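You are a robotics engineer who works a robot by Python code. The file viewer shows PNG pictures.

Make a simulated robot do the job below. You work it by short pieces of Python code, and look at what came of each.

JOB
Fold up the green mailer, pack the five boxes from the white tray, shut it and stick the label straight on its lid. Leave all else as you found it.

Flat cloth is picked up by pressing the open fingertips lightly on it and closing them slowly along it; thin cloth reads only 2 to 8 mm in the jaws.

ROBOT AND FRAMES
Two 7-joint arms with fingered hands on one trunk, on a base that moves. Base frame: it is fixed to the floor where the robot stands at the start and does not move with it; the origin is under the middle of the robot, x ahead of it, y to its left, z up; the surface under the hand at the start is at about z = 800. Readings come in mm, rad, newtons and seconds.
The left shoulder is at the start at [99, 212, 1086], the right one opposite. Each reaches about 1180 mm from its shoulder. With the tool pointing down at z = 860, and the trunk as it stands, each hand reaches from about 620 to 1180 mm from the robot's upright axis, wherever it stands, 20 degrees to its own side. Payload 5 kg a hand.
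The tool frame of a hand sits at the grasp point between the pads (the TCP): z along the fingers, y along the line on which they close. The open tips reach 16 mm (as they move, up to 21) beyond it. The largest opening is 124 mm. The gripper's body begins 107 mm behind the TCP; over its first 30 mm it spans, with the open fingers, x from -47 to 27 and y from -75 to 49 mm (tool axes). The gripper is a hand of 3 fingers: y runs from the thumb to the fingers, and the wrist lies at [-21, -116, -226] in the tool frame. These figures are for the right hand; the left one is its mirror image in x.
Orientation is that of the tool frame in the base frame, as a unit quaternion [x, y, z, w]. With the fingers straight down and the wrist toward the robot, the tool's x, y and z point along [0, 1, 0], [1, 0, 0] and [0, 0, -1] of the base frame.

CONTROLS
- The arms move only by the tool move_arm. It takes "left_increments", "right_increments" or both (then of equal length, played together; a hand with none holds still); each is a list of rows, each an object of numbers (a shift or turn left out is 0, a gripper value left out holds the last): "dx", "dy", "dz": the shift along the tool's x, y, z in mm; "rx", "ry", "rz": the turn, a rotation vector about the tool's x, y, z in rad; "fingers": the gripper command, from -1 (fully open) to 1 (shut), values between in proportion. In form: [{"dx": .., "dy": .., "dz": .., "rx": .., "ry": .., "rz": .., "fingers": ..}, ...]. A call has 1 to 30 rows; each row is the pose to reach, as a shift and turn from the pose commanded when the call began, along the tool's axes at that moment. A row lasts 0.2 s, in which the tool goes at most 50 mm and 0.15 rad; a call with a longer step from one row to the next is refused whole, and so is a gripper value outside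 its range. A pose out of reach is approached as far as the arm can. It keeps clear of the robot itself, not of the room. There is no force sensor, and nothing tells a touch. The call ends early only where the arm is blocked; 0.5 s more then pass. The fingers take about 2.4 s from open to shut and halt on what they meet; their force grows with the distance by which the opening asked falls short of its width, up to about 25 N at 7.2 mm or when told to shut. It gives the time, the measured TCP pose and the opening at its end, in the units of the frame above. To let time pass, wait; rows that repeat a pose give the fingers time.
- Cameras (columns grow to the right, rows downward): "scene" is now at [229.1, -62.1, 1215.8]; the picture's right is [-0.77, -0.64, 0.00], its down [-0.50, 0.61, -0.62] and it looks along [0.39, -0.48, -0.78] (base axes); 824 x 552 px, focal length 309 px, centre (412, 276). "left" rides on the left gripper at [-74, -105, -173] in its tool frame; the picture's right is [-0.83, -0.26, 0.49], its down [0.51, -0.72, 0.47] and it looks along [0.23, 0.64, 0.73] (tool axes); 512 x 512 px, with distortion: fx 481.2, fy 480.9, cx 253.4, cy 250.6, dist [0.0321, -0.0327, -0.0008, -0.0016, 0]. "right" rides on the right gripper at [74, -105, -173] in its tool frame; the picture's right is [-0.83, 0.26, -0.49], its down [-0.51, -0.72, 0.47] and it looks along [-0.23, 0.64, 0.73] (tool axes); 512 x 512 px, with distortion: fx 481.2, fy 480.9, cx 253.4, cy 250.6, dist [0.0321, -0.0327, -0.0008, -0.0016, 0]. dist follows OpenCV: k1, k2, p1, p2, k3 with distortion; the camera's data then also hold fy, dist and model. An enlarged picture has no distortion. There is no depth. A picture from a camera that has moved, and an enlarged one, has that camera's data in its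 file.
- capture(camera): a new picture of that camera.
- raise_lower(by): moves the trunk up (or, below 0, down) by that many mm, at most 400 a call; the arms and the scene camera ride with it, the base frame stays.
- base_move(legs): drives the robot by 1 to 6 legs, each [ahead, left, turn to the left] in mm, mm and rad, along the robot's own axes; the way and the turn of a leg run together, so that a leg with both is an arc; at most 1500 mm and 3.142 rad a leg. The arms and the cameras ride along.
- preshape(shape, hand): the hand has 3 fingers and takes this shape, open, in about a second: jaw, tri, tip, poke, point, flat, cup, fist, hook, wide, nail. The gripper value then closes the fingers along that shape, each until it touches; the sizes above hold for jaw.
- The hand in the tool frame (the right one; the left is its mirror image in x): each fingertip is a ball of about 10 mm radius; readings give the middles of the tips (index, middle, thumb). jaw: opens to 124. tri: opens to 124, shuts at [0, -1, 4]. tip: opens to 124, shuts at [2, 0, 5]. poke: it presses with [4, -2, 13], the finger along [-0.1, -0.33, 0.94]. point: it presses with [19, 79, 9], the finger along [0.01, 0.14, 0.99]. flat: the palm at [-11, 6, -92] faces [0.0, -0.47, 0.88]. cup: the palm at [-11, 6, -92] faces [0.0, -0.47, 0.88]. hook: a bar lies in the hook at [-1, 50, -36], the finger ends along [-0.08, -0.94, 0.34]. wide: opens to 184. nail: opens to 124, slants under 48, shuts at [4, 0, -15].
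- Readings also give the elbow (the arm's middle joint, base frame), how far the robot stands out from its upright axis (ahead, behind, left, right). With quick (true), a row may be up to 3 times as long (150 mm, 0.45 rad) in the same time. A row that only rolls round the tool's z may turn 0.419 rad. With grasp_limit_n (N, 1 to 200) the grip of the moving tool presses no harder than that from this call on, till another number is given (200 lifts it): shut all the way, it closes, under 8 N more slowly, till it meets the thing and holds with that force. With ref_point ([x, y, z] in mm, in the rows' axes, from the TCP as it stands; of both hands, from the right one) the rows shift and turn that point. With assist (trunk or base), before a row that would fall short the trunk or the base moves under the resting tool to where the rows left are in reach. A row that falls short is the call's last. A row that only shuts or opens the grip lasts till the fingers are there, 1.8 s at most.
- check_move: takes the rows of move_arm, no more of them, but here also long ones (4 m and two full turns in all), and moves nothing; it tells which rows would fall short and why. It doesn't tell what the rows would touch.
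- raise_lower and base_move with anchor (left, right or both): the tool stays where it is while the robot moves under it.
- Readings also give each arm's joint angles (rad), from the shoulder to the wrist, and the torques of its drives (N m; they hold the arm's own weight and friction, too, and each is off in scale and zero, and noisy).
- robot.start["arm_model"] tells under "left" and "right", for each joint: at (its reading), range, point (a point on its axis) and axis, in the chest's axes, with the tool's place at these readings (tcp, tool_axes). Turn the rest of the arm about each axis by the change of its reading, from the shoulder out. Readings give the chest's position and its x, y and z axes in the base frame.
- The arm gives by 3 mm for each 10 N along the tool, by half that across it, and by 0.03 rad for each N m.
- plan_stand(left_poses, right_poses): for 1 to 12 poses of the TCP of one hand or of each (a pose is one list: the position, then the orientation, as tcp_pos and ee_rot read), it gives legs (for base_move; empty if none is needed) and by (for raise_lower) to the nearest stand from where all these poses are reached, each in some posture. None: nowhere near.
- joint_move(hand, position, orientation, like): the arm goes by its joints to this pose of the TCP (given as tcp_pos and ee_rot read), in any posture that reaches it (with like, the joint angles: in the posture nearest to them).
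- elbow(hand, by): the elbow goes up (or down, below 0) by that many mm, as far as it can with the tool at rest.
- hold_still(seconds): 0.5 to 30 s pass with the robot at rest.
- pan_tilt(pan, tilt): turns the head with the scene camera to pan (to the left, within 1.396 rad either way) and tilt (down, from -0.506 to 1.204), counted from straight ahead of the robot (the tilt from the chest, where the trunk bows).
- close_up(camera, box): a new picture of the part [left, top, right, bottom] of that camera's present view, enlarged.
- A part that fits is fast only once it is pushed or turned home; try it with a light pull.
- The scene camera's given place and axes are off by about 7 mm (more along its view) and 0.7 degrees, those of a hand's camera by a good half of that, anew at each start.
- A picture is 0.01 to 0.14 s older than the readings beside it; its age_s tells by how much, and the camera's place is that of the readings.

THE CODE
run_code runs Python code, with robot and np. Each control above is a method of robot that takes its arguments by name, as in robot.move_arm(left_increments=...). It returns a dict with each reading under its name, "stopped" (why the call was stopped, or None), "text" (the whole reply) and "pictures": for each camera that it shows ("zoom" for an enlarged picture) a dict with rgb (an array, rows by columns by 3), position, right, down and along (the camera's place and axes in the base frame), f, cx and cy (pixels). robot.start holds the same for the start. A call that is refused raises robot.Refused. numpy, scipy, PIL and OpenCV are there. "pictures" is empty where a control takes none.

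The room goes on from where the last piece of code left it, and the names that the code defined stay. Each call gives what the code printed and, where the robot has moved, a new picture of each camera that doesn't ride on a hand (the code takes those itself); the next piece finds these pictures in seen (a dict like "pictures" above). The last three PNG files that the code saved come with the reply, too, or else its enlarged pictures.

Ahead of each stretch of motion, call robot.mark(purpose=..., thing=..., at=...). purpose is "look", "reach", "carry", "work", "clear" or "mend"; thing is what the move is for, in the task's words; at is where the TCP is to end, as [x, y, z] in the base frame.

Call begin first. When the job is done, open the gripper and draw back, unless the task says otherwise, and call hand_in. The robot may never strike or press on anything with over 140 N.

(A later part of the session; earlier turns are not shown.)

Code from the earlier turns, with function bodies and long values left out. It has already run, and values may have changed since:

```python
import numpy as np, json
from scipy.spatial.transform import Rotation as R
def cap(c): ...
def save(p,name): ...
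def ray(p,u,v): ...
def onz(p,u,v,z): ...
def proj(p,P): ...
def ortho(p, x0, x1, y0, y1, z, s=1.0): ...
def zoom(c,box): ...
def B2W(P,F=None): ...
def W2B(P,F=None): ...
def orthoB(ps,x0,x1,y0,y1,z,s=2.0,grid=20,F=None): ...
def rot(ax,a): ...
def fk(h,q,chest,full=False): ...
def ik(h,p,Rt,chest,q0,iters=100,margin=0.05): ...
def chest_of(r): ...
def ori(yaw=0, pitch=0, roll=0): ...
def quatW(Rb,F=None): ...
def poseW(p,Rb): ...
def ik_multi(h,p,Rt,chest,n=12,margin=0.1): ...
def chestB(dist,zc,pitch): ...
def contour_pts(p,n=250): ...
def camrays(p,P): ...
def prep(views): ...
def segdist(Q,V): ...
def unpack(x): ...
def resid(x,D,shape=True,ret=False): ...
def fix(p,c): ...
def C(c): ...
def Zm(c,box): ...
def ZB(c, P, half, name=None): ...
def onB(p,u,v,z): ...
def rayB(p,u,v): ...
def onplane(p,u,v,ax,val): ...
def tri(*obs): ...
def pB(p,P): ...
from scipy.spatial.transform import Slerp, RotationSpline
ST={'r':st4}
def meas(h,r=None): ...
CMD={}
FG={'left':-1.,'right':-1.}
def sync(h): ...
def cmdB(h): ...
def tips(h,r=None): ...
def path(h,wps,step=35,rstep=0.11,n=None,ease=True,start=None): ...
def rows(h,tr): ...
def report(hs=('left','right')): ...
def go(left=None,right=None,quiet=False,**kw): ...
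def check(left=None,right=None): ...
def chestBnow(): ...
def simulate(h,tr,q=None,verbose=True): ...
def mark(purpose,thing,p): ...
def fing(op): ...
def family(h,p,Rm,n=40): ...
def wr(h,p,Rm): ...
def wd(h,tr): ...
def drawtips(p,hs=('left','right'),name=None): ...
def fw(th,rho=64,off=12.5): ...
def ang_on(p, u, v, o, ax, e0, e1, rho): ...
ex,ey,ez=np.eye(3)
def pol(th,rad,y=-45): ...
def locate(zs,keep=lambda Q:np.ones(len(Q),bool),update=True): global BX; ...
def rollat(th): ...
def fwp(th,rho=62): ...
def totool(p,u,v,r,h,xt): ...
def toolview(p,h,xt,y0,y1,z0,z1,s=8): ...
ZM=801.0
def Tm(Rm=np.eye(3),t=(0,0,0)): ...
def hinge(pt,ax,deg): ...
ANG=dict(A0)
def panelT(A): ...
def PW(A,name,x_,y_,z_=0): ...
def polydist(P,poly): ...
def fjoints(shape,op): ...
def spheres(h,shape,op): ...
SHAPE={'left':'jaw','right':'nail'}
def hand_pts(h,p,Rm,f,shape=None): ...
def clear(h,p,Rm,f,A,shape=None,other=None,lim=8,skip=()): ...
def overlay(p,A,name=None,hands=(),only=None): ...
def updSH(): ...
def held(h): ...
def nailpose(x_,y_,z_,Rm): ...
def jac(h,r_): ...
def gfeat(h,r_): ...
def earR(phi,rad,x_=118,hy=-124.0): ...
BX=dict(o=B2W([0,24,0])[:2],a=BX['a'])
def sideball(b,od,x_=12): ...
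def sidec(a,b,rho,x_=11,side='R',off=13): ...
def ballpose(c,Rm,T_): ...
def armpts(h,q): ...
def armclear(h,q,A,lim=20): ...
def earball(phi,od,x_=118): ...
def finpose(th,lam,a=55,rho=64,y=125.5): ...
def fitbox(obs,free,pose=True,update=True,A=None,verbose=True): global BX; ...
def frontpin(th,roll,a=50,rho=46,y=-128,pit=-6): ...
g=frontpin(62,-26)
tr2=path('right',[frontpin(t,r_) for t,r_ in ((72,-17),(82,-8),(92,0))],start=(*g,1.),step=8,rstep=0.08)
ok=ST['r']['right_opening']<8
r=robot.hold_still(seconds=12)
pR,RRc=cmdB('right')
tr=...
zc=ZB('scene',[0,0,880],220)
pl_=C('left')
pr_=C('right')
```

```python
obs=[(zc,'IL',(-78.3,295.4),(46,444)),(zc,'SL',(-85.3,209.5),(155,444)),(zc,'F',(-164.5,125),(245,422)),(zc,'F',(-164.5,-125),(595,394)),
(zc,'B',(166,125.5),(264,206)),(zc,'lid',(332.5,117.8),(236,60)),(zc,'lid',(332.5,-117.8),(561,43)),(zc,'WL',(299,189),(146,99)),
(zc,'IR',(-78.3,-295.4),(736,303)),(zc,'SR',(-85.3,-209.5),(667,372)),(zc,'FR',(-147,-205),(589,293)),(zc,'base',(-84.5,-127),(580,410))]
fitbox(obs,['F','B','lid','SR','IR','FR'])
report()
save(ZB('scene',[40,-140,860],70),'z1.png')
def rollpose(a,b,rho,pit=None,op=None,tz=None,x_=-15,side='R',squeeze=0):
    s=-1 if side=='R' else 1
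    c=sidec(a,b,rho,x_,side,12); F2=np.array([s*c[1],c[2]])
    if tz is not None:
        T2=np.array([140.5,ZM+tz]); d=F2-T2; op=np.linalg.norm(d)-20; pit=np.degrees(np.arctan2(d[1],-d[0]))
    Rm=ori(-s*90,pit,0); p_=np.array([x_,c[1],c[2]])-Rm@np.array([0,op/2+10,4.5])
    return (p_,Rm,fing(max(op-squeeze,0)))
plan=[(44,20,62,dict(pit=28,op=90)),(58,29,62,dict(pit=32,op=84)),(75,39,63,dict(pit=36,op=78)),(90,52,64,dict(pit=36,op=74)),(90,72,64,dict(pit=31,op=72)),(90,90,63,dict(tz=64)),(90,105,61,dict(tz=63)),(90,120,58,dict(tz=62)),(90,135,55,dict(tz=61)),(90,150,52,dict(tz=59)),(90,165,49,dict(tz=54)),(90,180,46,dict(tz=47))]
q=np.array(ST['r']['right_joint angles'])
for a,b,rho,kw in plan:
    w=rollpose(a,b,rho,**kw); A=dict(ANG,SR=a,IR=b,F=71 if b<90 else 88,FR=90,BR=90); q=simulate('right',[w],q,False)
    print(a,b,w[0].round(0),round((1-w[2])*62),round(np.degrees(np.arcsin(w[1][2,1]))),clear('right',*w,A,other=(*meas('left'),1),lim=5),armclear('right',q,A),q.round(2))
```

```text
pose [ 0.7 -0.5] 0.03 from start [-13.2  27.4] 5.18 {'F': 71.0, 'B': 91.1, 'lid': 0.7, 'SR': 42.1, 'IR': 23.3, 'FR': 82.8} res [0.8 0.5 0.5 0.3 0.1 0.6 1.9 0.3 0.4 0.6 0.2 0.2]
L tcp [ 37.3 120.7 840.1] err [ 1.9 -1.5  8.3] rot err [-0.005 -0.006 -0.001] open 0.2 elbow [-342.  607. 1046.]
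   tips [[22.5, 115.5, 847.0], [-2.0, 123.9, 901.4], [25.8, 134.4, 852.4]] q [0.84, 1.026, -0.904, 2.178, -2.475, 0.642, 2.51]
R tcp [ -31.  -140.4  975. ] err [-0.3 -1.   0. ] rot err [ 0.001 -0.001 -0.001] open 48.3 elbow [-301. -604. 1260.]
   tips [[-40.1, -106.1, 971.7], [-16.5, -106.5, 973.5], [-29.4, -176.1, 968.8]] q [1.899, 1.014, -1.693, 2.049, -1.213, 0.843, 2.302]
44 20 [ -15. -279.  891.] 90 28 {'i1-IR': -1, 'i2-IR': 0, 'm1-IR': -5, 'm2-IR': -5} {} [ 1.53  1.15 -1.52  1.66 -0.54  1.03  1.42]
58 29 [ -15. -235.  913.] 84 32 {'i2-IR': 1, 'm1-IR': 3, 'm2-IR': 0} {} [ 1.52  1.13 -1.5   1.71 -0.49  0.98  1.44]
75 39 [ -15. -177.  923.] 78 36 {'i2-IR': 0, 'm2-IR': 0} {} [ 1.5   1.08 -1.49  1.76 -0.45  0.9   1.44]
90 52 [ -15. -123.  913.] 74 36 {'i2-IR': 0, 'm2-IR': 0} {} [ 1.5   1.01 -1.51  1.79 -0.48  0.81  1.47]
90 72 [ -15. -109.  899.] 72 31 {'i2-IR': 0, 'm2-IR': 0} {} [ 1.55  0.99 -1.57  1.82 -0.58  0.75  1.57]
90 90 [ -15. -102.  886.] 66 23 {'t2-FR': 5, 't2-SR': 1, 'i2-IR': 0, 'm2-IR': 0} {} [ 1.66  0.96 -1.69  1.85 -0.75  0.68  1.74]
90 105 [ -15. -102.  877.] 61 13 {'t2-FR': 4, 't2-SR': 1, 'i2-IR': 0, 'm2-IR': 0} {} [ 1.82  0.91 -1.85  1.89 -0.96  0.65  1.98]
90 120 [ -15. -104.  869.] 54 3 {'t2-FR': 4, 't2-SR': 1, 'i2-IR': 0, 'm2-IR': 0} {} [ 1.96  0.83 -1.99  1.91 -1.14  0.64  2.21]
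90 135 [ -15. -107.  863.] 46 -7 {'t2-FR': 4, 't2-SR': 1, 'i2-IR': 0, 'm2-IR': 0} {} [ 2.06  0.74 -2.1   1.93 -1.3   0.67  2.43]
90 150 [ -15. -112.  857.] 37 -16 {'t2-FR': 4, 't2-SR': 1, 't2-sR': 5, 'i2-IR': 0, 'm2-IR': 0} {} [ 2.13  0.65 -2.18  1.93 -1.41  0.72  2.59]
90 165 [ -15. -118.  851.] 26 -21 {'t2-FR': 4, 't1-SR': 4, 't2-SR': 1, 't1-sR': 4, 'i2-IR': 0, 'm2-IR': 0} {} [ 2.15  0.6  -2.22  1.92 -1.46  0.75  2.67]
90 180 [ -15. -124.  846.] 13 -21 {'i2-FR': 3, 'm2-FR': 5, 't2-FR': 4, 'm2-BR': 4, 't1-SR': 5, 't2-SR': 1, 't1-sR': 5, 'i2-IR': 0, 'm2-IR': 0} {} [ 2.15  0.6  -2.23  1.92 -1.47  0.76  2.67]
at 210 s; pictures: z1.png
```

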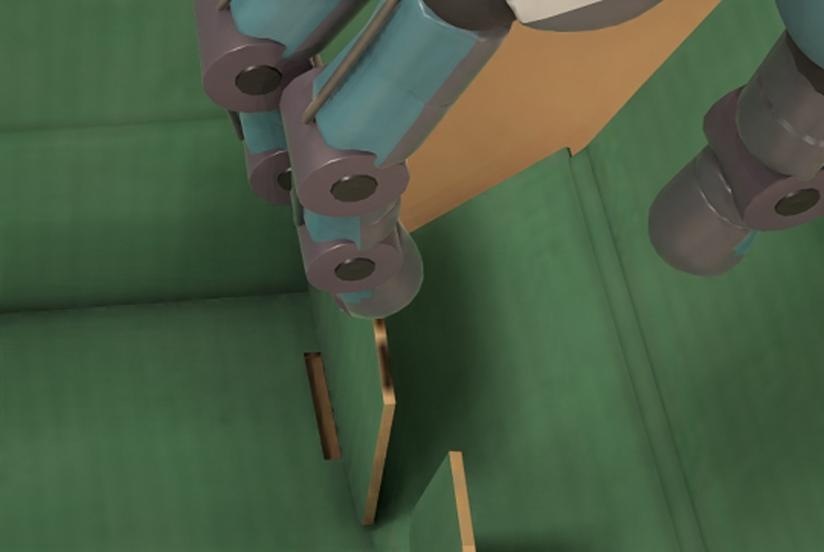

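```python
pinch=tips('left')[[0,2]].mean(0); pin_t=meas('left')[1].T@(pinch-meas('left')[0])
d=pinch-[84.5,0,ZM]; rad=np.hypot(d[0],d[2]); a0=np.degrees(np.arctan2(d[2],d[0]))-ANG['B']; print(rad,a0)
RLp=cmdB('left')[1]
def Lpin(th,pre):
    t=np.radians(th+a0); c=np.array([84.5+(rad-pre)*np.cos(t),126.5,ZM+(rad-pre)*np.sin(t)])-[2,0,0]; return (c-RLp@pin_t,RLp,1.)
print(Lpin(95,4)[0],cmdB('left')[0],Lpin(88.5,5.5)[0])
w0=rollpose(42,23,62,pit=30,op=90); w0=(w0[0]+[0,-14,-6],w0[1],w0[2])
trR=path('right',[([-22,-215,985],ori(90,16,0),fing(70)),([-16,-292,945],ori(90,28,0),fing(88)),w0],step=30)
for w in trR: print(w[0].round(0),clear('right',*w,ANG))
trL=[Lpin(92,5),Lpin(88.5,5.5)]
rr=check(trL,trR)
if 'every row' in rr['text']:
    mark('reach','right side wall of the green mailer',w0[0])
    go(trL,trR)
    zc=ZB('scene',[0,-60,900],240); overlay(zc,dict(ANG,B=88),'z1.png'); save(C('right'),'r.png')
```

```text
77.56700160334493 49.9787375843389
[ 35.37242963 122.34373178 833.50301635] [ 35.46267199 122.2076178  831.76562007] [ 41.66205793 122.34373178 839.05742413]
[ -29. -155.  980.] {}
[ -25. -184.  984.] {}
[ -22. -213.  985.] {}
[ -20. -244.  980.] {}
[ -17. -276.  964.] {}
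[ -16. -292.  945.] {}
[ -15. -293.  921.] {}
[ -15. -293.  894.] {}
[ -15. -294.  882.] {}
check 9 every row is in reach
left fingertips at the last pose, as now bent (base frame): [[497.0, -201.0, 845.0], [476.0, -187.0, 900.0], [505.0, -183.0, 851.0]]
right fingertips at the last pose, as now bent (base frame): [[354.0, -555.0, 895.0], [377.0, -561.0, 895.0], [349.0, -617.0, 861.0]]
L tcp [ 43.8 120.6 841.2] err [ 2.2 -1.7  2.1] rot err [-0.003 -0.001 -0.002] open 0.2 elbow [-336.  606. 1049.]
   tips [[29.0, 115.4, 848.2], [4.8, 123.7, 902.7], [32.0, 135.1, 852.7]] q [0.859, 1.025, -0.904, 2.171, -2.447, 0.649, 2.496]
R tcp [ -14.3 -294.6  883.4] err [ 0.7 -1.   1.5] rot err [ 0.001  0.    -0.002] open 89.9 elbow [-386. -639. 1184.]
   tips [[-23.4, -245.0, 906.5], [1.8, -245.1, 906.3], [-13.7, -340.8, 852.1]] q [1.517, 1.159, -1.529, 1.618, -0.478, 1.07, 1.358]
at 212 s; pictures: scene, z1.png, r.png
```

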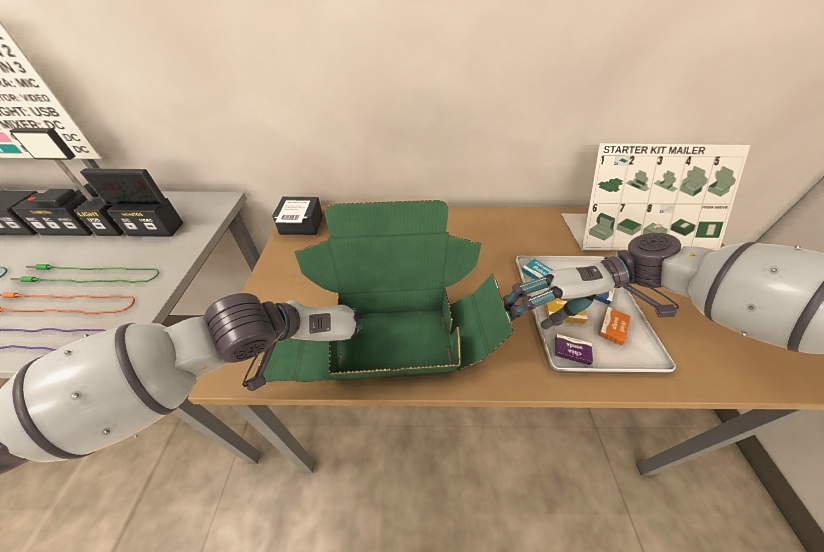

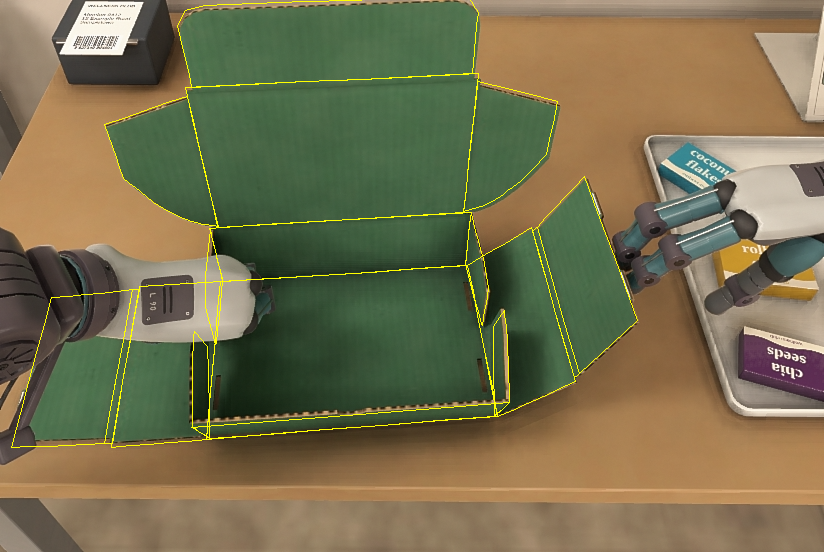

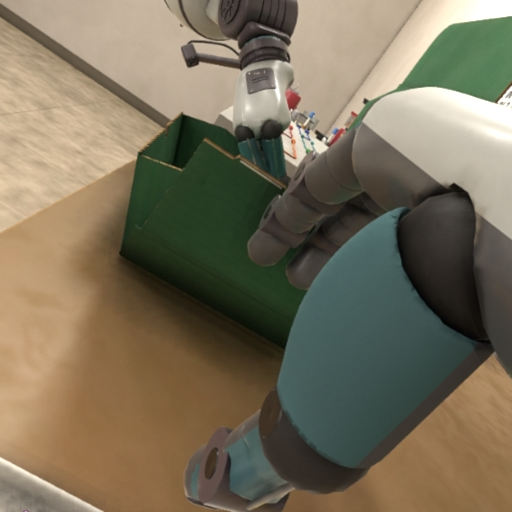

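```python
def snap(obs,win=4):
    out=[]
    for p,k,xy,uv in obs: out.append((p,k,xy,uv))
    return out
zc=ZB('scene',[0,-20,900],240); save(zc,'z1.png')
```

```text
at 212 s; pictures: z1.png
```

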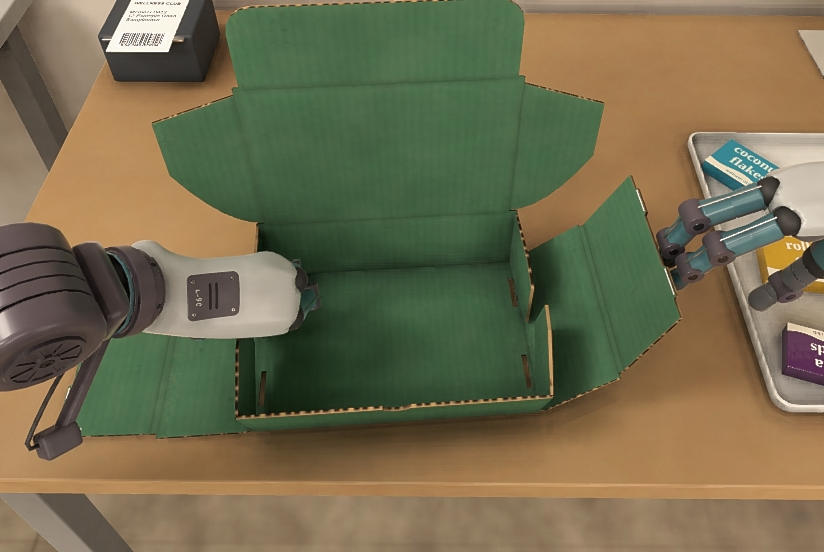

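```python
obs=[(zc,'SL',(-85.3,209.5),(157,438)),(zc,'F',(-164.5,125),(237,418)),(zc,'F',(-164.5,-125),(552,396)),
(zc,'B',(166,125.5),(257,223)),(zc,'lid',(332.5,117.8),(233,89)),(zc,'lid',(332.5,-117.8),(524,76)),(zc,'WL',(299,189),(152,125)),(zc,'WR',(299,-189),(604,103)),
(zc,'IR',(-78.3,-295.4),(681,318)),(zc,'IR',(78.3,-295.4),(632,176)),(zc,'SR',(-85.3,-209.5),(619,380)),(zc,'FR',(-147,-205),(548,306)),(zc,'base',(-26,122),(264,371)),(zc,'base',(-26,-122),(524,355)),(zc,'base',(27.5,-122),(515,306))]
fitbox(obs,['F','B','lid','SR','IR','FR'])
pinch=tips('left')[[0,2]].mean(0); pin_t=meas('left')[1].T@(pinch-meas('left')[0])
d=pinch-[84.5,0,ZM]; rad=np.hypot(d[0],d[2]); a0=np.degrees(np.arctan2(d[2],d[0]))-ANG['B']; print(pinch,rad,a0,cmdB('left')[0],Lpin(90,6)[0],Lpin(95,5)[0])
```

```text
pose [2.1 0.1] -0.65 from start [-11.1  27.7] 4.54 {'F': 71.8, 'B': 89.0, 'lid': 2.0, 'SR': 40.0, 'IR': 25.6, 'FR': 82.7} res [0.4 0.8 0.5 0.3 1.4 1.3 1.3 0.8 0.9 0.9 1.3 0.4 0.2 0.6 1.4]
[ 26.99209644 125.45317156 850.4360882 ] 75.83591357776528 50.345883615351724 [ 38.17063096 122.67933708 839.05742413] [ 42.05229682 121.94363599 836.29998536] [ 37.55012517 121.94363599 832.01287958]
at 212 s; pictures: none, as the robot has not moved
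```

```python
plan=[(40,26,62,dict(pit=30,op=90)),(58,31,62,dict(pit=33,op=84)),(75,39,63,dict(pit=36,op=78)),(90,52,64,dict(pit=36,op=74)),(90,70,64,dict(pit=31,op=72))]
wps=[rollpose(a,b,rho,**kw) for a,b,rho,kw in plan]
trR=path('right',wps,step=18)
n=len(trR); trL=[Lpin(90.5,6.5)]*(n-3)+[Lpin(92,6),Lpin(93.5,5.5),Lpin(93.5,5.5)]
rr=check(trL,trR)
if 'every row' in rr['text']:
    mark('work','right side wall of the green mailer',wps[-1][0])
    go(trL,trR)
    A=dict(ANG,SR=90,IR=70,FR=90,BR=90,B=90)
    zc=ZB('scene',[0,-60,880],160); overlay(zc,A,'z1.png'); save(C('right'),'r.png'); save(C('left'),'l.png')
```

```text
check 13 every row is in reach
left fingertips at the last pose, as now bent (base frame): [[497.0, -201.0, 839.0], [477.0, -188.0, 894.0], [505.0, -184.0, 845.0]]
right fingertips at the last pose, as now bent (base frame): [[404.0, -361.0, 924.0], [428.0, -367.0, 925.0], [390.0, -455.0, 869.0]]
L tcp [ 44. 121. 839.] err [ 5.  -0.9  5.8] rot err [-0.008 -0.007 -0.002] open 0.2 elbow [-344.  602. 1051.]
   tips [[29.1, 115.8, 846.0], [4.6, 124.4, 900.2], [32.5, 134.5, 850.3]] q [0.874, 1.028, -0.923, 2.159, -2.436, 0.627, 2.485]
R tcp [ -13.1 -112.8  901. ] err [ 1.9 -2.3  0.3] rot err [ 0.01  -0.008 -0.008] open 72.6 elbow [-312. -606. 1167.]
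   tips [[-22.8, -71.4, 920.8], [3.1, -72.4, 920.7], [-13.2, -151.0, 873.0]] q [1.567, 1.0, -1.581, 1.826, -0.564, 0.731, 1.557]
at 215 s; pictures: scene, z1.png, r.png, l.png
```

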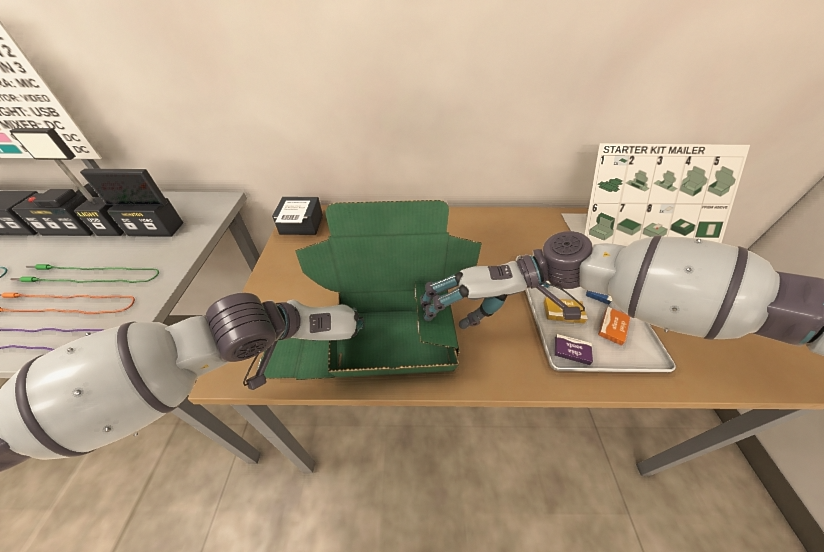

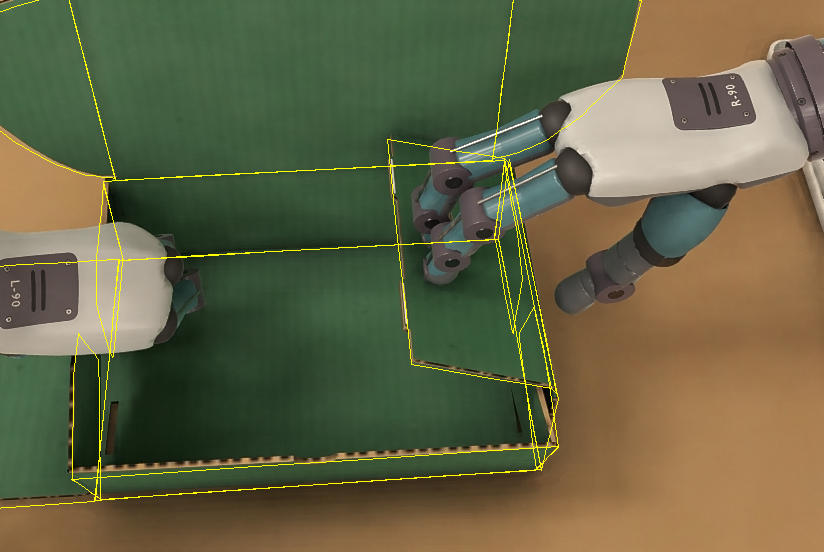

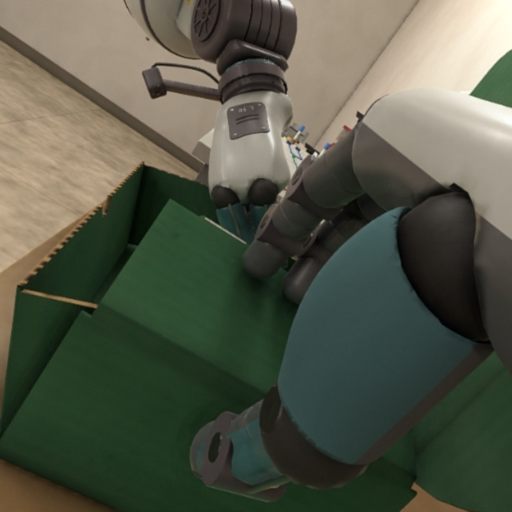

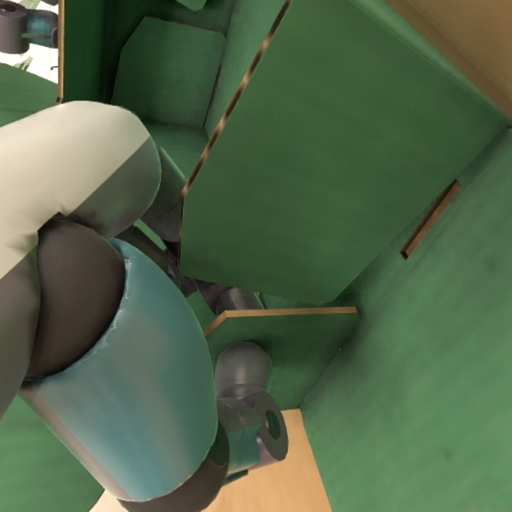

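```python
plan=[(90,80,64,dict(tz=67)),(90,92,63,dict(tz=64)),(90,106,61,dict(tz=63)),(90,120,58,dict(tz=62))]
wps=[rollpose(a,b,rho,**kw) for a,b,rho,kw in plan]
trR=path('right',wps,step=7,rstep=0.07)
mark('work','right inner wall of the green mailer',wps[-1][0])
go(None,trR); print(ST['r']['right_joint torques'])
A=dict(ANG,SR=90,IR=120,FR=90,BR=90,B=90,F=88)
zc=ZB('scene',[0,-60,860],140); overlay(zc,A,'z1.png'); save(C('right'),'r.png'); save(C('left'),'l.png')
```

```text
STOPPED: stopped in row 10 (right hand): the arm was blocked; the commanded pose is now the measured one
time_s: 217.1
left_tcp_pos: [515.5, -203.5, 839.3]
left_ee_rot: [0.925, -0.119, 0.357, 0.049]
left_opening: 0.2
left_shape: nail
left_fingertips: [[-6.3, 5.3, -15.1], [12.2, -2.8, -71.8], [0.3, -13.8, -17.6]]
left_joint angles: [0.878, 1.026, -0.925, 2.154, -2.428, 0.63, 2.48]
left_joint torques: [19.26, 16.44, 11.82, 10.31, -0.16, -1.19, 0.09]
left_elbow: [263.9, 362.6, 1050.9]
right_tcp_pos: [407.1, -402.6, 909.2]
right_ee_rot: [0.128, 0.984, 0.12, 0.012]
right_opening: 46.7
right_shape: jaw
right_fingertips: [[7.2, 29.3, 3.2], [-14.6, 31.8, 2.7], [1.0, -25.3, 1.0]]
right_joint angles: [1.87
R tcp [ -10.  -101.5  909.2] err [ 5.   2.3 39.9] rot err [0.193 0.007 0.   ] open 46.7 elbow [-261. -586. 1242.]
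   tips [[-17.2, -72.3, 913.2], [4.6, -70.0, 914.1], [-11.0, -125.8, 902.2]] q [1.878, 0.916, -1.848, 1.908, -0.916, 0.66, 2.005]
[28.96, 1.56, 12.68, 2.57, 0.54, -0.56, -0.64]
at 218 s; pictures: scene, z1.png, r.png, l.png
```

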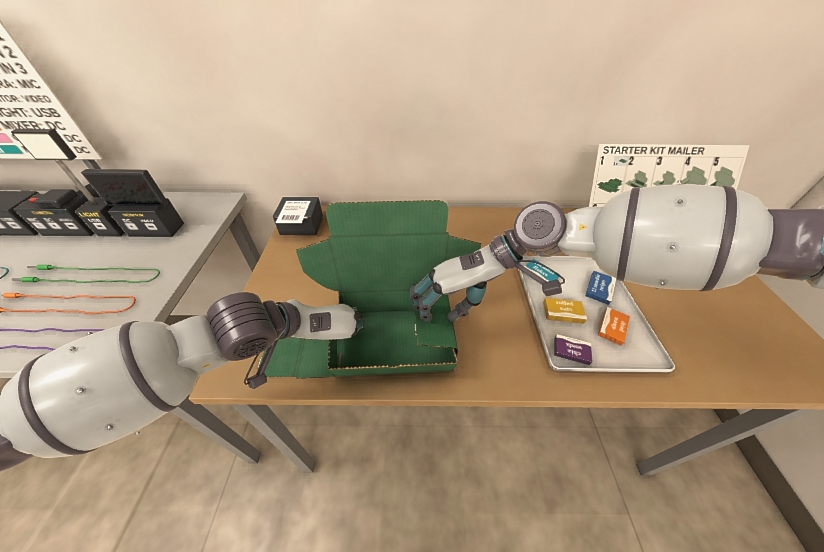

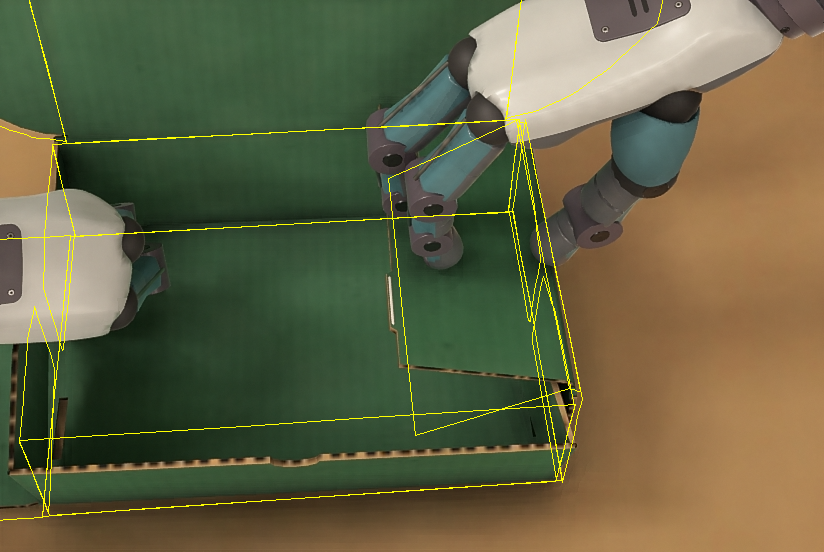

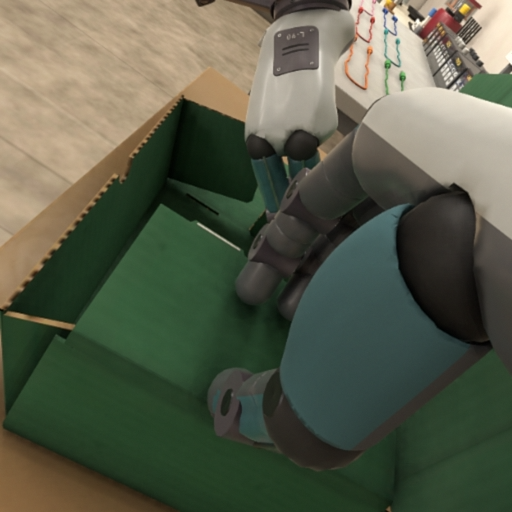

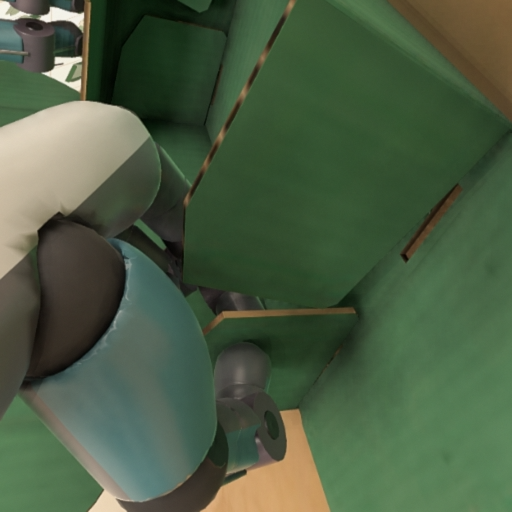

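```python
print(ST['r']['text'][:200]); report()
z1=ZB('scene',[-70,-115,870],45,'z1.png'); z2=Zm('right',[0,250,150,440]); save(z2,'z2.png'); z3=Zm('left',[60,0,260,170]); save(z3,'z3.png')
```

```text
time_s: 217.1
left_tcp_pos: [515.5, -203.5, 839.3]
left_ee_rot: [0.925, -0.119, 0.357, 0.049]
left_opening: 0.2
left_shape: nail
left_fingertips: [[-6.3, 5.3, -15.1], [12.2, -2.8, -71.8], [0.3, -13.8,
L tcp [ 43.9 118.7 839.3] err [ 4.8 -3.2  6.1] rot err [-0.006 -0.004  0.001] open 0.2 elbow [-344.  602. 1051.]
   tips [[29.1, 113.4, 846.3], [4.6, 121.8, 900.6], [32.2, 132.6, 852.5]] q [0.878, 1.026, -0.925, 2.154, -2.428, 0.63, 2.48]
R tcp [ -10.  -101.5  909.2] err [0. 0. 0.] rot err [0. 0. 0.] open 46.7 elbow [-261. -586. 1242.]
   tips [[-17.2, -72.3, 913.2], [4.6, -70.0, 914.1], [-11.0, -125.8, 902.2]] q [1.878, 0.916, -1.848, 1.908, -0.916, 0.66, 2.005]
at 218 s; pictures: z1.png, z2.png, z3.png
```

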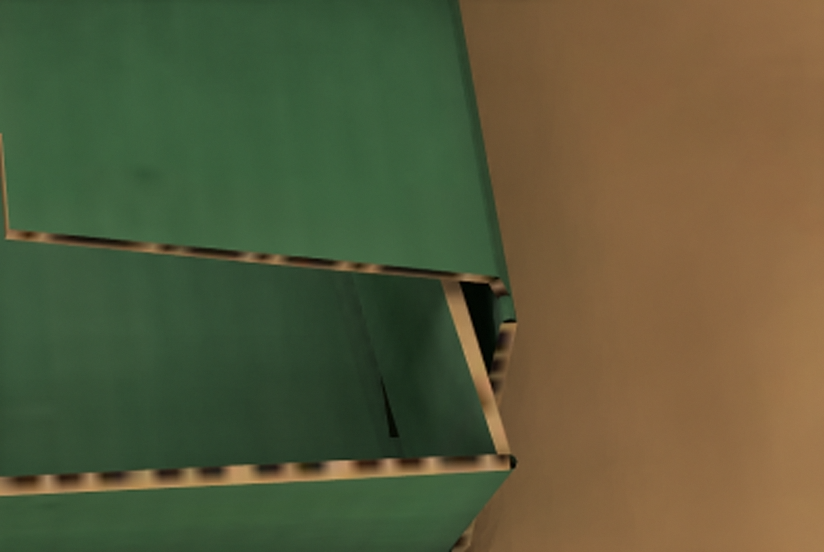

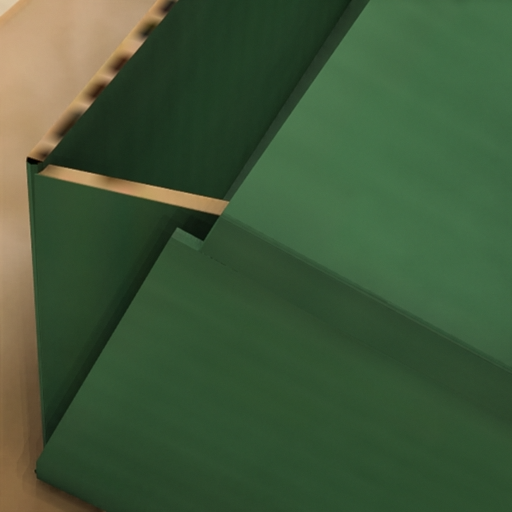

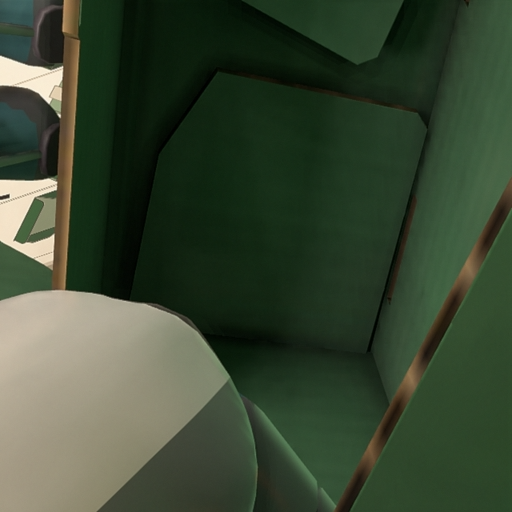

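```python
zc=ZB('scene',[0,-20,900],240); save(zc,'z1.png')
def Rbridge(t=12,rho=11,yaw=0):
    z_=np.array([0,-np.cos(np.radians(t)),-np.sin(np.radians(t))]); y_=np.array([1.,0,0]); Rm=np.stack([np.cross(y_,z_),y_,z_],1)
    return rot(ez,np.radians(yaw))@rot(z_,np.radians(rho))@Rm
for rho in (-9,9):
    Rm=Rbridge(12,rho); J=fjoints('jaw',64); print(rho,[(Rm@(J[f][3]*[-1,1,1])).round(0) for f in 'imt'])
pL,RLc=cmdB('left')
Rb=Rbridge(12,9)
print(R.from_matrix(Rb@RLc.T).magnitude())
tr=path('left',[(pL+[-15,10,70],RLc,fing(40)),([-30,175,945],Slerp([0,1],R.from_matrix([RLc,Rb]))(0.55).as_matrix(),fing(100)),([-5,120,925],Rb,fing(100))],step=30)
q=np.array(ST['r']['left_joint angles'])
for w in tr:
    q=simulate('left',[w],q,False); print(w[0].round(0),clear('left',*w,dict(ANG,B=78,F=74),shape='jaw'),armclear('left',q,ANG),q.round(2),fk('left',q,chestBnow(),True)[2][3].round(0))
check(tr,None)
```

```text
-9 [array([43., -5.,  1.]), array([ 39.,  -0., -23.]), array([-41.,  -4.,   6.])]
9 [array([40., -8., 14.]), array([ 44.,  -3., -10.]), array([-41.,  -2.,  -7.])]
2.307294777130457
[ 37. 123. 845.] {'i2-BL': 4, 'm2-BL': 4, 't2-BL': 0} {} [ 0.87  1.04 -0.92  2.18 -2.43  0.64  2.49] [-347.  604. 1058.]
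[ 33. 126. 867.] {'i2-BL': 6, 'm2-BL': 6, 't2-BL': 7} {} [ 0.89  1.07 -0.91  2.21 -2.41  0.66  2.5 ] [-347.  610. 1069.]
[ 29. 128. 887.] {} {} [ 0.91  1.09 -0.89  2.25 -2.38  0.68  2.51] [-347.  616. 1080.]
[ 25. 131. 901.] {} {} [ 0.92  1.11 -0.88  2.27 -2.36  0.7   2.52] [-348.  620. 1088.]
[ 21. 134. 908.] {} {} [ 0.92  1.13 -0.87  2.27 -2.29  0.67  2.55] [-352.  626. 1097.]
[ 15. 138. 914.] {} {} [ 0.91  1.16 -0.85  2.27 -2.2   0.63  2.59] [-358.  633. 1108.]
[ 10. 143. 920.] {} {} [ 0.91  1.19 -0.83  2.26 -2.11  0.59  2.62] [-365.  640. 1119.]
[  3. 148. 925.] {} {} [ 0.9   1.22 -0.82  2.25 -2.    0.54  2.64] [-373.  647. 1130.]
[ -3. 153. 930.] {} {} [ 0.89  1.25 -0.82  2.25 -1.89  0.49  2.65] [-381.  654. 1142.]
[ -9. 158. 934.] {} {} [ 0.87  1.29 -0.81  2.24 -1.77  0.44  2.64] [-389.  660. 1154.]
[-15. 162. 937.] {} {} [ 0.85  1.31 -0.81  2.23 -1.63  0.4   2.61] [-396.  665. 1164.]
[-20. 167. 940.] {} {} [ 0.83  1.34 -0.8   2.21 -1.47  0.36  2.55] [-403.  669. 1172.]
[-24. 170. 942.] {} {} [ 0.79  1.35 -0.77  2.2  -1.3   0.33  2.48] [-410.  671. 1177.]
[-28. 173. 944.] {} {} [ 0.73  1.36 -0.73  2.18 -1.13  0.31  2.4 ] [-417.  673. 1177.]
[-30. 175. 945.] {} {} [ 0.67  1.36 -0.68  2.17 -0.97  0.31  2.33] [-423.  673. 1173.]
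[-30. 175. 945.] {} {} [ 0.6   1.34 -0.62  2.15 -0.84  0.31  2.29] [-428.  673. 1166.]
[-30. 174. 945.] {} {} [ 0.55  1.32 -0.58  2.13 -0.74  0.31  2.27] [-433.  671. 1155.]
[-29. 171. 944.] {} {} [ 0.5   1.3  -0.54  2.11 -0.66  0.31  2.27] [-437.  668. 1143.]
[-27. 167. 943.] {} {} [ 0.47  1.27 -0.51  2.1  -0.59  0.31  2.29] [-441.  664. 1129.]
[-26. 162. 941.] {} {} [ 0.44  1.24 -0.5   2.09 -0.54  0.31  2.32] [-445.  659. 1114.]
[-23. 156. 939.] {} {} [ 0.42  1.2  -0.49  2.07 -0.49  0.3   2.35] [-448.  653. 1098.]
[-20. 149. 937.] {} {} [ 0.41  1.17 -0.49  2.06 -0.45  0.28  2.38] [-451.  646. 1082.]
[-16. 140. 934.] {} {} [ 0.4   1.13 -0.49  2.05 -0.41  0.27  2.42] [-453.  638. 1065.]
[-11. 131. 930.] {} {} [ 0.4   1.09 -0.5   2.04 -0.37  0.25  2.45] [-455.  629. 1047.]
[ -7. 124. 927.] {} {} [ 0.4   1.05 -0.5   2.03 -0.34  0.23  2.48] [-456.  620. 1033.]
[ -5. 120. 925.] {} {} [ 0.4   1.04 -0.5   2.03 -0.33  0.22  2.49] [-457.  616. 1026.]
check 26 every row is in reach
left fingertips at the last pose, as now bent (base frame): [[481.0, -179.0, 939.0], [491.0, -121.0, 930.0], [466.0, -171.0, 930.0]]
at 218 s; pictures: scene, z1.png
```

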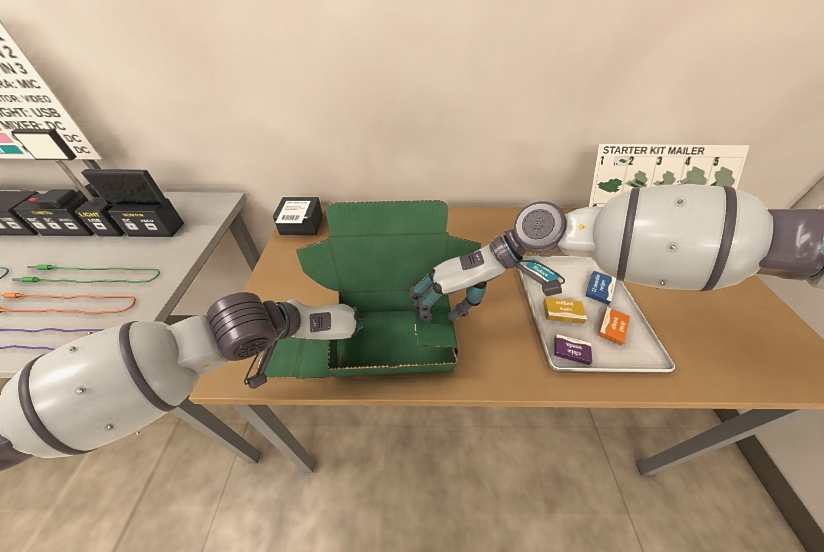

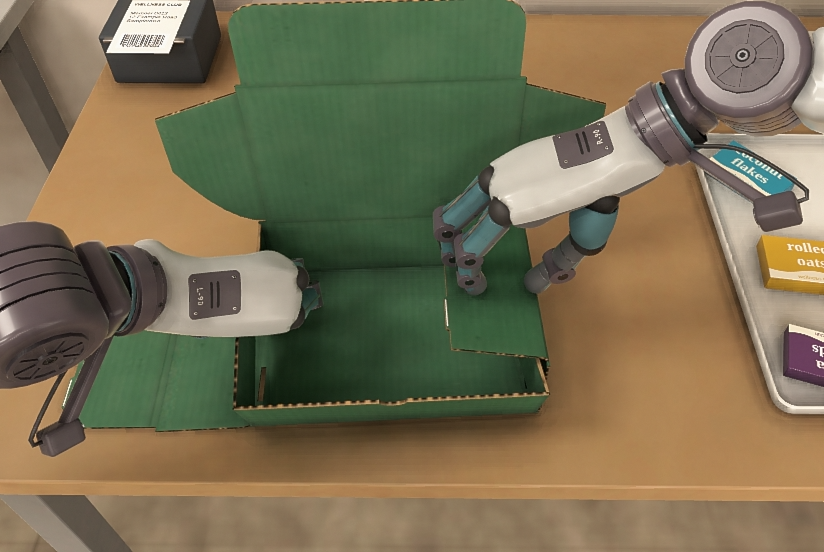

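```python
obs=[(zc,'SL',(-85.3,209.5),(157,431)),(zc,'F',(-164.5,125),(234,409)),(zc,'F',(-164.5,-125),(548,393)),
(zc,'B',(166,125.5),(260,220)),(zc,'lid',(332.5,117.8),(236,86)),(zc,'lid',(332.5,-117.8),(526,78)),(zc,'WL',(299,189),(156,119)),(zc,'WR',(299,-189),(605,103)),
(zc,'IR',(-78.3,-295.4),(451,349)),(zc,'SR',(-85.3,-209.5),(548,366)),(zc,'base',(-26,122),(263,366)),(zc,'base',(-84.5,-127),(538,412)),(zc,'base',(-84.5,127),(250,427))]
ANG.update(SR=90,IR=76,FR=100,BR=90)
fitbox(obs,['F','B','lid','SR','IR']); report()
Fc=tips('right')[:2].mean(0); print(Fc, sidec(90,ANG['IR'],54,-8,'R',12))
def fpose(Fc,pit,op): Rm=ori(90,pit,0); return (np.array(Fc)-np.array([3.5,0,0])-Rm@np.array([0,op/2+10,4.5]),Rm,fing(op))
Fp=Fc+[0,0,-3]
T2=np.array([-141.5,866]); d=Fp[1:]-T2; op=np.linalg.norm(d)-20; pit=np.degrees(np.arctan2(d[1],d[0])); print(op,pit)
wps=[fpose(Fc+[0,0,-1],11,58),fpose(Fp,16,op+4),fpose(Fp,26,op+3),fpose(Fp,pit,op)]
trR=path('right',wps,step=10,rstep=0.09)
for w in trR: print(w[0].round(0),clear('right',*w,ANG,lim=3))
```

```text
pose [3.8 0.9] -1.13 from start [-7.4 28.9] 3.41 {'F': 73.6, 'B': 89.1, 'lid': 1.9, 'SR': 90.1, 'IR': 76.9} res [0.7 0.4 0.7 1.2 1.9 1.6 1.1 2.  1.  1.  1.2 0.7 1.6]
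L tcp [ 37.8 118.6 839.3] err [ 4.9 -3.1  6.1] rot err [-0.006 -0.004  0.001] open 0.2 elbow [-360.  594. 1051.]
   tips [[23.1, 113.0, 846.3], [-1.5, 120.9, 900.6], [25.9, 132.2, 852.5]] q [0.878, 1.026, -0.925, 2.154, -2.428, 0.63, 2.48]
R tcp [ -11.7 -102.6  909.2] err [0. 0. 0.] rot err [0. 0. 0.] open 46.7 elbow [-254. -592. 1242.]
   tips [[-19.5, -73.6, 913.2], [2.3, -70.8, 914.1], [-12.3, -127.0, 902.2]] q [1.878, 0.916, -1.848, 1.908, -0.916, 0.66, 2.005]
[ -8.61066384 -72.20913617 913.62407965] [ -8.         -74.57684432 911.00488337]
62.41682046334485 32.78198139374379
[ -12. -108.  910.] {'i2-IR': 1, 'm2-IR': 1}
[ -12. -114.  907.] {'i2-IR': 1, 'm2-IR': 1}
[ -12. -115.  901.] {'i2-IR': -1, 'm2-IR': -1}
[ -12. -114.  898.] {'i2-IR': -1, 'm2-IR': -1}
[ -12. -112.  895.] {'i2-IR': -1, 'm2-IR': -1}
[ -12. -110.  893.] {'i2-IR': -1, 'm2-IR': -1}
[ -12. -109.  892.] {'t2-SR': 2, 'i2-IR': -1, 'm2-IR': -1}
at 218 s; pictures: none, as the robot has not moved
```

```python
pL,RLc=cmdB('left'); pm=meas('left')[0]
mark('mend','right side wall of the green mailer',trR[-1][0])
go(None,trR)
Rb=Rbridge(12,11)
Rmid=Slerp([0,1],R.from_matrix([RLc,Rb]))(0.4).as_matrix()
trL=[(pm+[2,3,-1],RLc,1.),(pm+[4,7,3],RLc,fing(34))]
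trL+=path('left',[(pm+[0,14,62],RLc,fing(44)),([-25,185,945],Rmid,fing(70))],start=trL[-1],step=28,rstep=0.13)
rr=check(trL,None)
if 'every row' in rr['text']:
    mark('mend','left ears of the green mailer',trL[-1][0])
    go(trL,None)
    zc=ZB('scene',[0,-20,900],240); overlay(zc,dict(ANG,B=79,BL=78),'z1.png'); save(zc,'z2.png'); report(['right'])
```

```text
R tcp [ -12.3 -107.9  889.4] err [-0.2  1.4 -2.7] rot err [-0.021 -0.009  0.001] open 62.4 elbow [-302. -606. 1160.]
   tips [[-20.2, -70.5, 906.1], [2.4, -69.5, 907.4], [-13.0, -141.0, 864.7]] q [1.543, 0.983, -1.583, 1.81, -0.56, 0.709, 1.538]
check 13 every row is in reach
left fingertips at the last pose, as now bent (base frame): [[471.0, -123.0, 963.0], [483.0, -86.0, 1009.0], [474.0, -105.0, 957.0]]
L tcp [-20.2 185.1 948.6] err [4.8 0.1 3.6] rot err [-0.005 -0.01   0.002] open 70.8 elbow [-428.  664. 1176.]
   tips [[0.3, 149.9, 965.9], [-23.9, 217.4, 996.5], [-38.2, 219.9, 924.1]] q [0.764, 1.358, -0.724, 2.173, -1.218, 0.363, 2.349]
R tcp [ -10.5 -108.6  889.7] err [ 1.6  0.7 -2.4] rot err [-0.021 -0.007  0.001] open 62.5 elbow [-302. -606. 1160.]
   tips [[-18.4, -71.1, 906.4], [5.8, -71.1, 908.0], [-10.3, -142.6, 864.4]] q [1.539, 0.983, -1.583, 1.806, -0.56, 0.709, 1.536]
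at 223 s; pictures: scene, z1.png, z2.png
```

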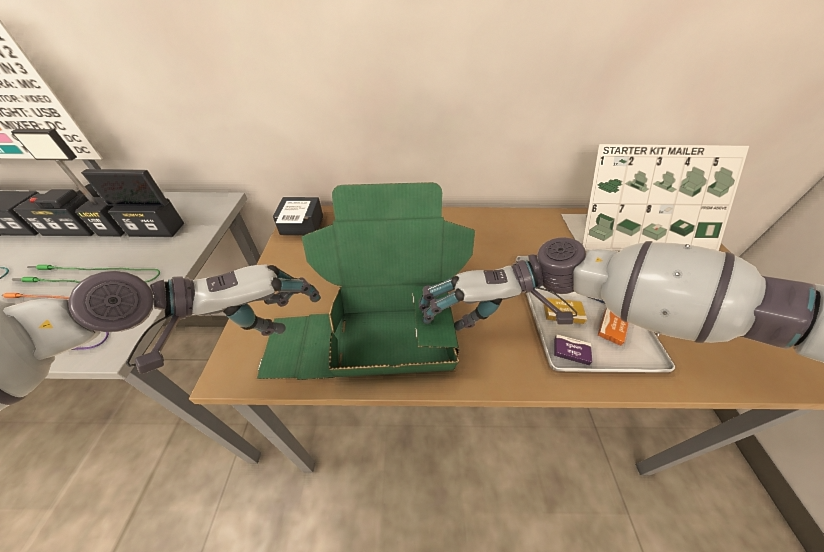

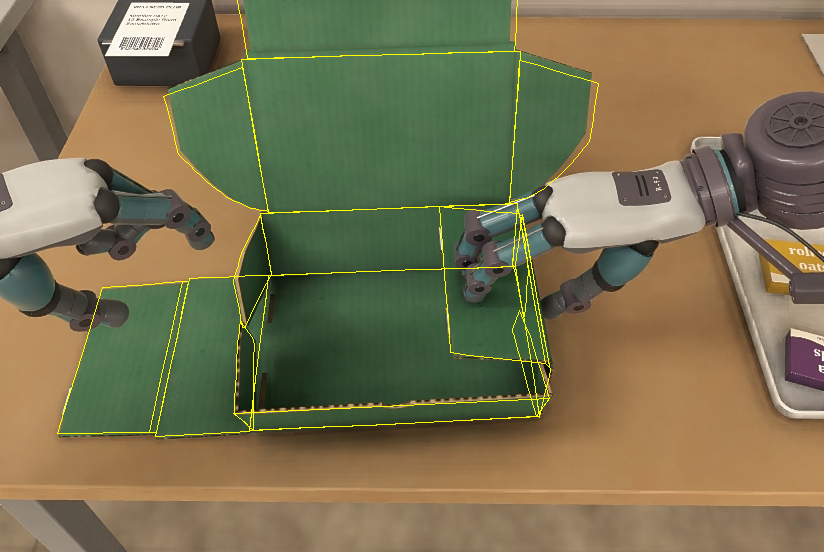

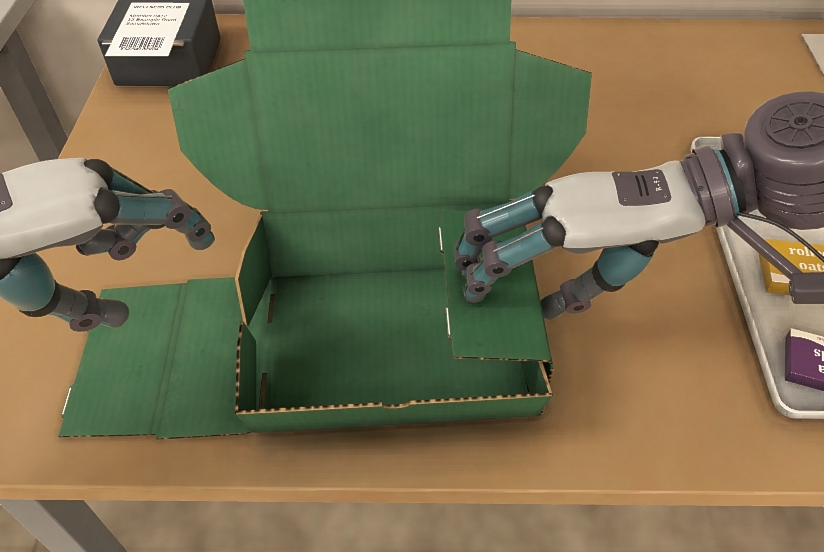

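```python
obs=[(zc,'SL',(-85.3,209.5),(156,438)),(zc,'IL',(-78.3,295.4),(59,436)),(zc,'IL',(78.3,295.4),(103,290)),(zc,'F',(-164.5,125),(238,413)),(zc,'F',(-164.5,-125),(550,395)),
(zc,'B',(166,125.5),(262,211)),(zc,'lid',(332.5,117.8),(245,52)),(zc,'lid',(332.5,-117.8),(514,42)),(zc,'WL',(299,189),(168,89)),(zc,'WR',(299,-189),(591,73)),
(zc,'IR',(-78.3,-295.4),(453,357)),(zc,'base',(-26,122),(265,373)),(zc,'base',(27.5,122),(270,322)),(zc,'BL',(160,179.5),(237,277)),(zc,'BL',(88,204),(245,324)),(zc,'FL',(-147,205),(241,325))]
fitbox(obs,['F','B','lid','SR','IR','BL','FL']); sync('left')
pm,Rm=meas('right'); CMD['right']=(B2W(pm-[0.7,-1,2.5]),rot(ez,BX['a'])@Rm)
r=robot.preshape(shape='jaw',hand='left'); ST['r']=r; SHAPE['left']='jaw'; FG['left']=-1.
def bridge(F,B,lift=0,rho=44,y=116):
    A=dict(ANG,F=F,B=B,FL=90,BL=90)
    a=PW(A,'FL',-84.5-75-10.3,125+rho); b=PW(A,'BL',84.5+76.3+10.3,125.5+rho)
    op=b[0]-a[0]-20-4; tilt=np.degrees(np.arctan2(b[2]-a[2],b[0]-a[0])); rl=np.degrees(np.arctan2(16,op+20))+tilt
    Rm=Rbridge(10,rl); J=fjoints('jaw',op); t_=Rm@(0.6*J['t'][3]+0.4*J['t'][2]); m_=Rm@((0.55*J['m'][3]+0.45*J['m'][2])*[-1,1,1])
    p_=(a+b)/2-(t_+m_)/2; p_[2]+=lift; p_[1]=y
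    return (p_,Rm,fing(op))
for F_,B_ in ((ANG['F'],ANG['B']),(82,83),(90,90)):
    w=bridge(F_,B_,y=113); print(w[0].round(1),round((1-w[2])*62),clear('left',*w,dict(ANG,F=F_,B=B_),lim=10))
wpre=bridge(ANG['F'],ANG['B'],14,y=113)
trL=path('left',[(wpre[0]+[-12,40,22],Slerp([0,1],R.from_matrix([cmdB('left')[1],wpre[1]]))(0.7).as_matrix(),wpre[2]),wpre],step=26,rstep=0.13)
q=np.array(ST['r']['left_joint angles'])
for w in trL:
    q=simulate('left',[w],q,False); print(w[0].round(0),clear('left',*w,ANG),armclear('left',q,ANG))
rr=check(trL,None)
```

```text
pose [ 0.6 -0.8] 0.64 from start [-6.8 28.1] 4.05 {'F': 73.9, 'B': 78.3, 'lid': -3.9, 'SR': 88.6, 'IR': 84.3, 'BL': 77.6, 'FL': 86.6} res [ 1.3  0.3  1.2  1.3  1.5  2.7  2.1  2.1  0.6  1.6  0.   1.2  1.  22.1
  4.5  2.6]
[ -5.7 113.  901.4] 101 {'t1-FL': 3, 't2-FL': 0, 'm1-BL': 0, 'm2-BL': 2}
[ -3.3 113.  898.4] 80 {'t1-FL': 3, 't2-FL': -1, 'm1-BL': 1, 'm2-BL': 3}
[ -3.  113.  893.4] 57 {'t1-FL': 0, 't2-FL': -2, 'm1-BL': 1, 'm2-BL': 3, 'm0-WL': 9, 'm1-WL': 9}
[-19. 186. 949.] {} {}
[-19. 185. 948.] {} {}
[-19. 182. 947.] {} {}
[-19. 179. 946.] {} {}
[-18. 174. 945.] {} {}
[-18. 169. 943.] {} {}
[-18. 163. 941.] {} {}
[-18. 157. 939.] {} {}
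[-17. 151. 936.] {} {}
[-15. 141. 931.] {} {}
[-11. 129. 924.] {} {}
[ -7. 118. 918.] {} {}
[ -6. 113. 915.] {} {}
check 13 every row is in reach
left fingertips at the last pose, as now bent (base frame): [[537.0, -223.0, 931.0], [540.0, -221.0, 907.0], [402.0, -179.0, 905.0]]
at 225 s; pictures: scene
```

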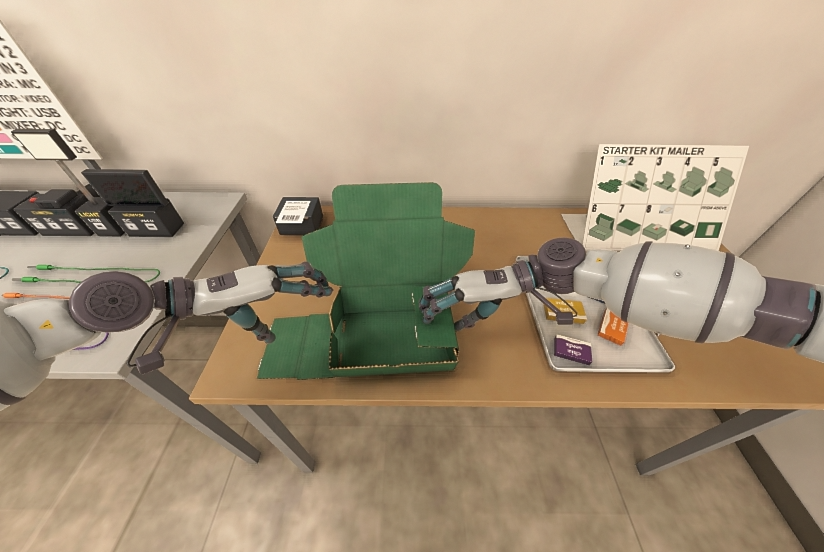

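```python
obs[13]=(zc,'BL',(148,205),(237,277))
fitbox(obs,['F','B','lid','SR','IR','BL','FL'])
wpre=bridge(ANG['F'],ANG['B'],13,y=119)
trL=path('left',[(wpre[0]+[-12,40,22],Slerp([0,1],R.from_matrix([cmdB('left')[1],wpre[1]]))(0.7).as_matrix(),wpre[2]),wpre],step=26,rstep=0.13)
mark('mend','left ears of the green mailer',wpre[0])
go(trL,None)
z=ZB('scene',[0,130,880],90); overlay(z,ANG,'z1.png',only=('FL','BL')); save(C('left'),'l.png')
```

```text
pose [-0.4 -0. ] -0.04 from start [-7.1 28. ] 4.02 {'F': 74.2, 'B': 75.1, 'lid': 1.0, 'SR': 88.7, 'IR': 83.7, 'BL': 79.7, 'FL': 86.6} res [1.3 0.5 1.1 1.3 1.5 1.1 1.8 2.2 0.5 1.7 0.  1.  1.3 1.3 1.7 2.5]
L tcp [ -3.4 119.3 914.3] err [-0.5  0.3 -0.6] rot err [-0.005  0.007 -0.005] open 106.0 elbow [-458.  606. 1018.]
   tips [[57.0, 111.6, 928.6], [60.7, 114.5, 906.6], [-66.0, 117.8, 906.4]] q [0.414, 1.009, -0.532, 1.981, -0.3, 0.255, 2.485]
at 228 s; pictures: scene, z1.png, l.png
```

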